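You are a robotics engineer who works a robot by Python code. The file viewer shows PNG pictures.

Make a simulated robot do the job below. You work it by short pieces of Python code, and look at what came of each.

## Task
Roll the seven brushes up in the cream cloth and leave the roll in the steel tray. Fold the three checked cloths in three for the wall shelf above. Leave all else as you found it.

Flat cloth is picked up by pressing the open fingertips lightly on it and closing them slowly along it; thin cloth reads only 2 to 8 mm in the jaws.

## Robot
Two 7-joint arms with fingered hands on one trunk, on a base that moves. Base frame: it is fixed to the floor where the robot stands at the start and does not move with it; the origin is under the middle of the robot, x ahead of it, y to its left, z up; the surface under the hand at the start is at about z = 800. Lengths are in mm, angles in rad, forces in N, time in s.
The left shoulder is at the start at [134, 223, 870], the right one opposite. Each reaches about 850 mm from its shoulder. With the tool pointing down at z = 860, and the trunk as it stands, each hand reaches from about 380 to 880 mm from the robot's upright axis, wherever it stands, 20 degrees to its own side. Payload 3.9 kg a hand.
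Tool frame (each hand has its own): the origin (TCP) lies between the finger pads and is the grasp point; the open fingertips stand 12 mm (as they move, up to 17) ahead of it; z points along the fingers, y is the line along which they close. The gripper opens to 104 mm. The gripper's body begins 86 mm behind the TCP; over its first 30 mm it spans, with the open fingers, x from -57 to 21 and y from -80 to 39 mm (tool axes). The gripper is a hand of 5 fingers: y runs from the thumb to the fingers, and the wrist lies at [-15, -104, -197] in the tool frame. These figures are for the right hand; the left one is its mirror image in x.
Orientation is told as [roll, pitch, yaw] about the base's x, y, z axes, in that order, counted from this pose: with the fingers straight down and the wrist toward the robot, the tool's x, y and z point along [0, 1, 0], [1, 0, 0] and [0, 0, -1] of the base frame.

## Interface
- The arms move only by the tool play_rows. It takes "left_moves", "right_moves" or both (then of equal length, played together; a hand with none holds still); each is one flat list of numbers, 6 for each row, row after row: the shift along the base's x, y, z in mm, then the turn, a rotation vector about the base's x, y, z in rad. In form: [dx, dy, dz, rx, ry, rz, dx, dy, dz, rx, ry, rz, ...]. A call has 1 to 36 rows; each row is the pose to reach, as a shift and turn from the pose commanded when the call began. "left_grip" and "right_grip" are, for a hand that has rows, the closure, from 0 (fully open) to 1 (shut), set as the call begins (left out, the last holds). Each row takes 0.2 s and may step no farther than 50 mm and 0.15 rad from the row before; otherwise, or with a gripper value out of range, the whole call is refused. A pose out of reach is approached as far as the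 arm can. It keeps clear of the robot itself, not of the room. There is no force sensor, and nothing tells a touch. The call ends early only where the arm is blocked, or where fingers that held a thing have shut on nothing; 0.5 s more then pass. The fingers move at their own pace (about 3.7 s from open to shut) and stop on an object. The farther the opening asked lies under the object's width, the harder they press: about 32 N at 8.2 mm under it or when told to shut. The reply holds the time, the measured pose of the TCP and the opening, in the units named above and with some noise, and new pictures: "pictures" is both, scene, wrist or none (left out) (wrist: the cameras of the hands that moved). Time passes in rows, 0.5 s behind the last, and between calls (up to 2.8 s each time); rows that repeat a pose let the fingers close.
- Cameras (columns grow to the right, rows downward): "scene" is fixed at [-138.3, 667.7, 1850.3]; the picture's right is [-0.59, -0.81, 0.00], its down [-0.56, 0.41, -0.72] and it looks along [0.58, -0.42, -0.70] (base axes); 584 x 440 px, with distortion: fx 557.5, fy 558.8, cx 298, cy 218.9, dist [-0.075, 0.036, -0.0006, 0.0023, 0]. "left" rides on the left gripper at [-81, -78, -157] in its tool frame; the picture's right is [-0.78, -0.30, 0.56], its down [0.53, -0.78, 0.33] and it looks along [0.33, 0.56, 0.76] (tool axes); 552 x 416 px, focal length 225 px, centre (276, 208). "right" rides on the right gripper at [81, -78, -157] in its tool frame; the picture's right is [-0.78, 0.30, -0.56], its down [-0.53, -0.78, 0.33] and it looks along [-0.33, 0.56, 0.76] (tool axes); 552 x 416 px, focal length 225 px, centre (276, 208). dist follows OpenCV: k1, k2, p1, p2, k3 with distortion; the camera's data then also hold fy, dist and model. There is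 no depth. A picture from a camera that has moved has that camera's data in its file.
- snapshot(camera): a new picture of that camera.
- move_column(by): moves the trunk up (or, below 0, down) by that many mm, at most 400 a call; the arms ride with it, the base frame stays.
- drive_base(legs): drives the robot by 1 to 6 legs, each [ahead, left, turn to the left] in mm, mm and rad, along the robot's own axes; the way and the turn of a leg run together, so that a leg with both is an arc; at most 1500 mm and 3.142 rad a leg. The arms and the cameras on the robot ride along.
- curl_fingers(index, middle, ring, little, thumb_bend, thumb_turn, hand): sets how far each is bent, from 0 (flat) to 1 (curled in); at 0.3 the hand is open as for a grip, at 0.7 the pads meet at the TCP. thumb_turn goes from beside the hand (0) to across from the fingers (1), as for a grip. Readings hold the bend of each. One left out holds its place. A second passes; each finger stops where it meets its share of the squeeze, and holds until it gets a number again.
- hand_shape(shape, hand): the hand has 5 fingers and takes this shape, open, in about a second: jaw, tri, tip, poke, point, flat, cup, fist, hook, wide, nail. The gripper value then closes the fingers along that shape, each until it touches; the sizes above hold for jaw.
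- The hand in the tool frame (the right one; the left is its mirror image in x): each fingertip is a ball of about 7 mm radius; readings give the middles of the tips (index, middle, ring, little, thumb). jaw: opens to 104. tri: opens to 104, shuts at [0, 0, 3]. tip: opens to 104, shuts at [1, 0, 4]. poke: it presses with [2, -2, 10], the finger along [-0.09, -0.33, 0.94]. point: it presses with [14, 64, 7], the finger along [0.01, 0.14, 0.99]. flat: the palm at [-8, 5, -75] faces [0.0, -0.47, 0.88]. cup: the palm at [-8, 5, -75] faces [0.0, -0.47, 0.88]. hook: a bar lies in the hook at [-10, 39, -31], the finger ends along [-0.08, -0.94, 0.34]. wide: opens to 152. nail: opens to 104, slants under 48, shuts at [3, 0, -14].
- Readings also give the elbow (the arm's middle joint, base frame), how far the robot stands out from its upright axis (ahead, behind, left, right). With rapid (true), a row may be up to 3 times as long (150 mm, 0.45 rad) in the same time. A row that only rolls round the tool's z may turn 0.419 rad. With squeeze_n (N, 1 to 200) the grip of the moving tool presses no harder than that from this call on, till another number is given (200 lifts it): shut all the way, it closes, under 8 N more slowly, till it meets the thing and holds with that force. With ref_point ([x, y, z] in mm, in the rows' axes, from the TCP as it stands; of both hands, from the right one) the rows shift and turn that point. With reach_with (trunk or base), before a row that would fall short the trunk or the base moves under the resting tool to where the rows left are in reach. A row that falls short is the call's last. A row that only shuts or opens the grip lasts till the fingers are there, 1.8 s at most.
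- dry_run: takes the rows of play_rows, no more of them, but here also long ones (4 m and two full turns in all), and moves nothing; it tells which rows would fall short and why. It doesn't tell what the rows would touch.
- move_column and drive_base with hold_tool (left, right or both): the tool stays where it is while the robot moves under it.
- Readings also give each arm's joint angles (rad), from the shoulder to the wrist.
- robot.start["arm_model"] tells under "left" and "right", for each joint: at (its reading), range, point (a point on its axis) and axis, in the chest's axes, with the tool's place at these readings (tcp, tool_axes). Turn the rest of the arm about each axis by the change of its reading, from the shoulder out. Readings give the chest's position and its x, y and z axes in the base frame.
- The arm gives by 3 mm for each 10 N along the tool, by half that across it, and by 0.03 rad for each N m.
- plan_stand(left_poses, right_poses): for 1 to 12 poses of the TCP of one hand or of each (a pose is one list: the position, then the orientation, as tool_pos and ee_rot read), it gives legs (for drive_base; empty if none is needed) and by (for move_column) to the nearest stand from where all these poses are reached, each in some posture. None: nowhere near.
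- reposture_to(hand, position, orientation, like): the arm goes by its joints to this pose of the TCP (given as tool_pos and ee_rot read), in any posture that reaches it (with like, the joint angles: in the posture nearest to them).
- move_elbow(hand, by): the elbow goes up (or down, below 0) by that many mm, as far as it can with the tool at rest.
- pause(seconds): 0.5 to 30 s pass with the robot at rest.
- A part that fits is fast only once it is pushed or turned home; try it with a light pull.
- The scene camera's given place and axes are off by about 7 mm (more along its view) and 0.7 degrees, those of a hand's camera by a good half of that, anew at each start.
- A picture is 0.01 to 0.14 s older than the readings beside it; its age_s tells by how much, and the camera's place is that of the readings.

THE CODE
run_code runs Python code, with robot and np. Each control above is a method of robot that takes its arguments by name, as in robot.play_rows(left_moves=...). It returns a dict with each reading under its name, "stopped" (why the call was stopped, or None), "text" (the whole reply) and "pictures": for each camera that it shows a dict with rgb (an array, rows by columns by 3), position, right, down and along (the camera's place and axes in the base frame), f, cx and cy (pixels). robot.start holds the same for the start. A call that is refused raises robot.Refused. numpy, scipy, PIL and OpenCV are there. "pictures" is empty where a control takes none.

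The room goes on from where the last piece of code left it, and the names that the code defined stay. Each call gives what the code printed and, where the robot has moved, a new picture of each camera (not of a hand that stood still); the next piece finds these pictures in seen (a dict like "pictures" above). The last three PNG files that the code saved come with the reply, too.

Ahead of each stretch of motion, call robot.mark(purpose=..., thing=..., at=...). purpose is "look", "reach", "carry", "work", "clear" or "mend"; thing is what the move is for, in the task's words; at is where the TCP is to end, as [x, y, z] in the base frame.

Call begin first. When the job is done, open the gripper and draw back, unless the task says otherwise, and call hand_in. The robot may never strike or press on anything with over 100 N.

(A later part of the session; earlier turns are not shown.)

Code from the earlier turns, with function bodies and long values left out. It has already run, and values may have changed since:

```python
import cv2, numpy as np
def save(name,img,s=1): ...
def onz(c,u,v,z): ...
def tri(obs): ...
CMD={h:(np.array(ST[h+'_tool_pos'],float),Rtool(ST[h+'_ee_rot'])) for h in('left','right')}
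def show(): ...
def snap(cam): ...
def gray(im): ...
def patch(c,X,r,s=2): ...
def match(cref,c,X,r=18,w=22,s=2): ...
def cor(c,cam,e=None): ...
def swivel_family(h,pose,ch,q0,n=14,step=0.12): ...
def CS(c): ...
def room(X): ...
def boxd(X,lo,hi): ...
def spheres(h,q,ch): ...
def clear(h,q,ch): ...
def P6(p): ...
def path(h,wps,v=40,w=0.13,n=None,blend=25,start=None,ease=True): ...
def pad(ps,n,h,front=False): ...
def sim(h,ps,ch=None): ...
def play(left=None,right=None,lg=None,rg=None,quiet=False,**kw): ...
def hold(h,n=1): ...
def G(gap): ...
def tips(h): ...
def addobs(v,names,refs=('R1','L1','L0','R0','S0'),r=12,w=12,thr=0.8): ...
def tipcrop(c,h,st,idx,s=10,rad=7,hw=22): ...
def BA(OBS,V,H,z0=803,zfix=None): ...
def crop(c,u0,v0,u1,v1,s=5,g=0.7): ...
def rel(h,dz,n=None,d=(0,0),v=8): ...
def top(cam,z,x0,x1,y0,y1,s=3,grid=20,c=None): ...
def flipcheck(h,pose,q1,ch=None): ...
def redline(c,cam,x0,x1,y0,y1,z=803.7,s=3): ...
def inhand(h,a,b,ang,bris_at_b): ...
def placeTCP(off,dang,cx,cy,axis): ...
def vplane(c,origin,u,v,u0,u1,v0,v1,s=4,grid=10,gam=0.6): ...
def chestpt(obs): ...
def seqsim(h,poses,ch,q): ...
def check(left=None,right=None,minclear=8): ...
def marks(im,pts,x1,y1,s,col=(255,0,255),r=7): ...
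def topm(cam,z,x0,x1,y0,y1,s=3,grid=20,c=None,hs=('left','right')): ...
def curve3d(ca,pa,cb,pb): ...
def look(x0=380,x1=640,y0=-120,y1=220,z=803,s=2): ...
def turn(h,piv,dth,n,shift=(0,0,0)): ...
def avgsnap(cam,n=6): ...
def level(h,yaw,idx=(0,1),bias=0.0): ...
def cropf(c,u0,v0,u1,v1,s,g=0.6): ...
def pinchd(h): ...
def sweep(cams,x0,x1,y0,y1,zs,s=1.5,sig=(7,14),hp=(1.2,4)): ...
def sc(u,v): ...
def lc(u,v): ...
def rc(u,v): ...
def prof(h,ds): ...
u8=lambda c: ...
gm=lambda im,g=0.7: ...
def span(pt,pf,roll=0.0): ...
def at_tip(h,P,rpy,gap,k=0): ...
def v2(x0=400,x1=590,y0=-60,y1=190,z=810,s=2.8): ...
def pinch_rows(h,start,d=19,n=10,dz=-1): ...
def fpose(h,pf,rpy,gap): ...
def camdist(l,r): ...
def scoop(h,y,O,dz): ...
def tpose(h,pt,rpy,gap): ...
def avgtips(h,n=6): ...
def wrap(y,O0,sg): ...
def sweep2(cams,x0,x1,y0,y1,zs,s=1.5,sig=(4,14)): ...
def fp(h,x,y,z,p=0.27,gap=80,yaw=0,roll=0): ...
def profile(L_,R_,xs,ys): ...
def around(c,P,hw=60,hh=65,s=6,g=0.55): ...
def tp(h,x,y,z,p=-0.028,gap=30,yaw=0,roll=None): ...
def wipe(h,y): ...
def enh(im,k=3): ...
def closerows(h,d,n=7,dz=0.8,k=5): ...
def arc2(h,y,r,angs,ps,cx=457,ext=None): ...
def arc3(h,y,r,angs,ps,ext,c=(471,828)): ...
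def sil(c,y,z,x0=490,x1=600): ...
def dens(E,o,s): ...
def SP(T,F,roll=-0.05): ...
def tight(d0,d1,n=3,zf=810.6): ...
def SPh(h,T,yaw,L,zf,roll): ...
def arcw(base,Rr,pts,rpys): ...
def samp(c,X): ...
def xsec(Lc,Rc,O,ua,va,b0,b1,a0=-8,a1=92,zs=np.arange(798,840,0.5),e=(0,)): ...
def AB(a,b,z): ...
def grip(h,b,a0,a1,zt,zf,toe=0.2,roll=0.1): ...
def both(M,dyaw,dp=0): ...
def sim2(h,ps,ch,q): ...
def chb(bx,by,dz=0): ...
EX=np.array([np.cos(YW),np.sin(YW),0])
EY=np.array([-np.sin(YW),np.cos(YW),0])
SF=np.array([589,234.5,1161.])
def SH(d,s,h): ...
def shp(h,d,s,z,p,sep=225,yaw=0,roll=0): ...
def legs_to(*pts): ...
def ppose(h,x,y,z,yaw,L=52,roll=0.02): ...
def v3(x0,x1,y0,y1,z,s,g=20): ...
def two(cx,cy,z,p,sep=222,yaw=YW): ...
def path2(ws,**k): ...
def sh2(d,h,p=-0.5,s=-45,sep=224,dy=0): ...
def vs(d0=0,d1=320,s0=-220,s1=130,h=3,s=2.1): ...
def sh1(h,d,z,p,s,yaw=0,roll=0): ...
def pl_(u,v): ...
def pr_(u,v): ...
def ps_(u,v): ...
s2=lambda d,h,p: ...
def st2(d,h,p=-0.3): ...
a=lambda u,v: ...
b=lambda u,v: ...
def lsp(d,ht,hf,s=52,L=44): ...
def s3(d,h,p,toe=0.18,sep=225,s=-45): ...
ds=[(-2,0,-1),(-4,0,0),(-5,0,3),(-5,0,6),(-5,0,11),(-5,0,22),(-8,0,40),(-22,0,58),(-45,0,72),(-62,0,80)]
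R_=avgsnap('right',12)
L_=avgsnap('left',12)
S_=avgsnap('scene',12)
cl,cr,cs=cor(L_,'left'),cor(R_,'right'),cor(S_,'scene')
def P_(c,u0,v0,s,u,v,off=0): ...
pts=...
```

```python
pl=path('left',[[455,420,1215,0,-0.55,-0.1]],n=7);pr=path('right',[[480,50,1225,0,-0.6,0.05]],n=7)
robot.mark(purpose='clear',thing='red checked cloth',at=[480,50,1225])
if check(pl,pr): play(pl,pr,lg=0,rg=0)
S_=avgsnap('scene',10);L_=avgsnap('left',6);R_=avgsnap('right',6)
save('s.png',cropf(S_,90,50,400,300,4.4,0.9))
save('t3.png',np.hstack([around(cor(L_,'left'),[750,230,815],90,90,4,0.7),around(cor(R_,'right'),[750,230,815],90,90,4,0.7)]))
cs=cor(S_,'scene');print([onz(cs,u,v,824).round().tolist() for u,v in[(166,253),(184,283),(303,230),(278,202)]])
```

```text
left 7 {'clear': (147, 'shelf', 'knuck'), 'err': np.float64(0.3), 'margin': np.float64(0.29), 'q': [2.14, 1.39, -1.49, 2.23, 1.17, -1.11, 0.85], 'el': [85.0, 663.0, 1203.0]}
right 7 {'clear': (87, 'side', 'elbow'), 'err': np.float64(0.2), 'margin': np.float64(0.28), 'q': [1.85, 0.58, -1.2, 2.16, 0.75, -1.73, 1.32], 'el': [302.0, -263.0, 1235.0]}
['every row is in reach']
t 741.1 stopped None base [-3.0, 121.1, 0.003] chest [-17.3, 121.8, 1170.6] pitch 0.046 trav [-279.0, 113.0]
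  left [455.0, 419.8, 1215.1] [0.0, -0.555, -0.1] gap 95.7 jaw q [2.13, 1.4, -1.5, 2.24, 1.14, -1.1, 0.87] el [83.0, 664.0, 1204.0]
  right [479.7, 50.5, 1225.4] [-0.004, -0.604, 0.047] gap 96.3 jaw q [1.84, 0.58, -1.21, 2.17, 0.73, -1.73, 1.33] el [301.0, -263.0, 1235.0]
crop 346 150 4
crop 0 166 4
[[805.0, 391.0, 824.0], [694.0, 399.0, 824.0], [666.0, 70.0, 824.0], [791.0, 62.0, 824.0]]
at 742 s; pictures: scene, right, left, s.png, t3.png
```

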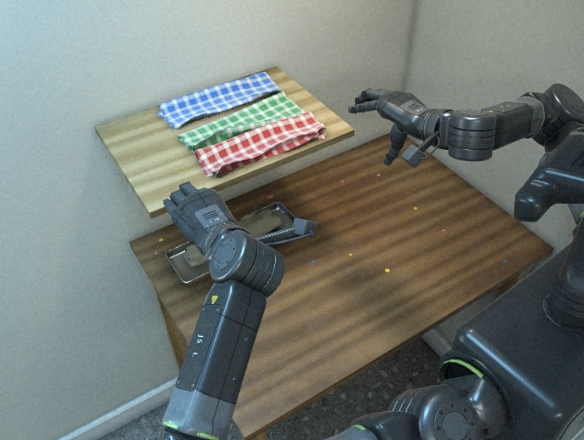

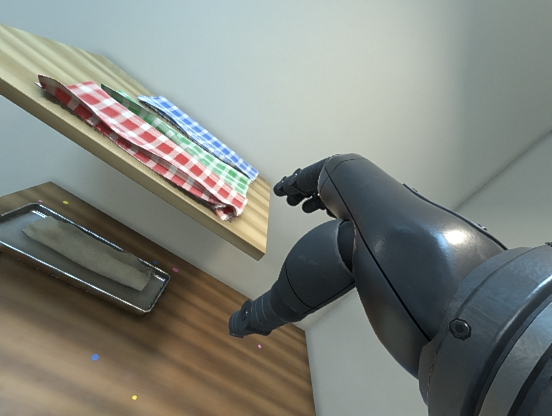

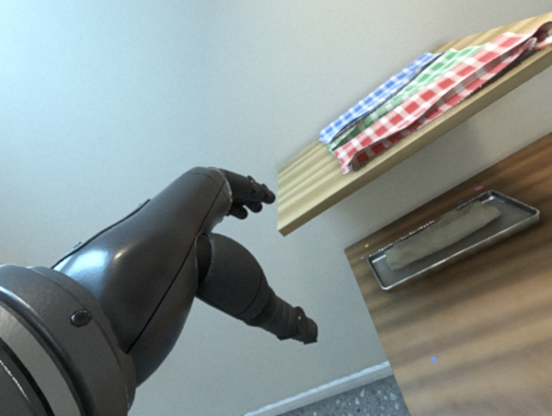

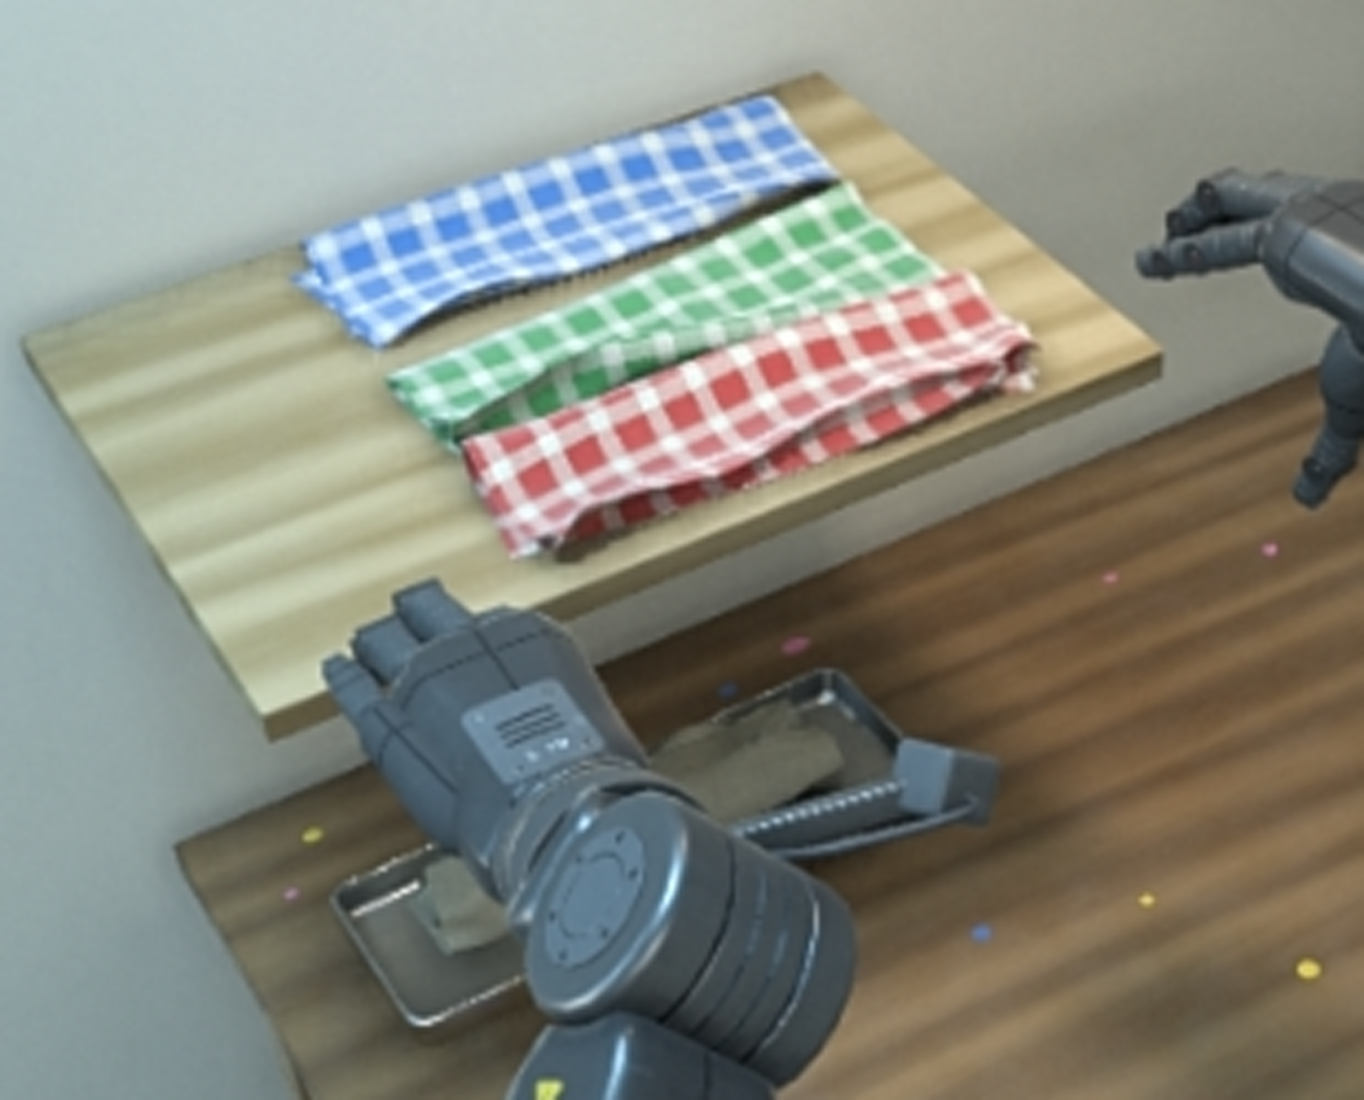

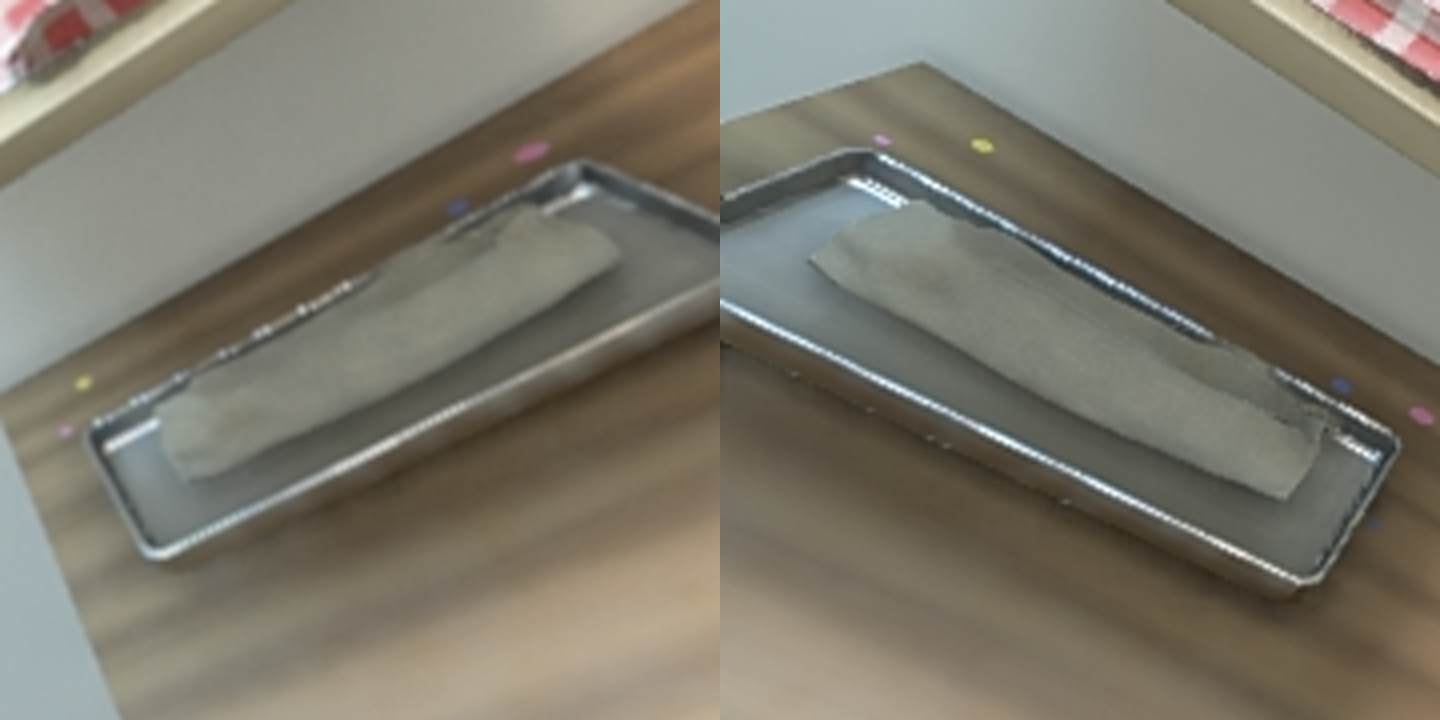

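Request:
hand_in()

```text
Handed in.
```

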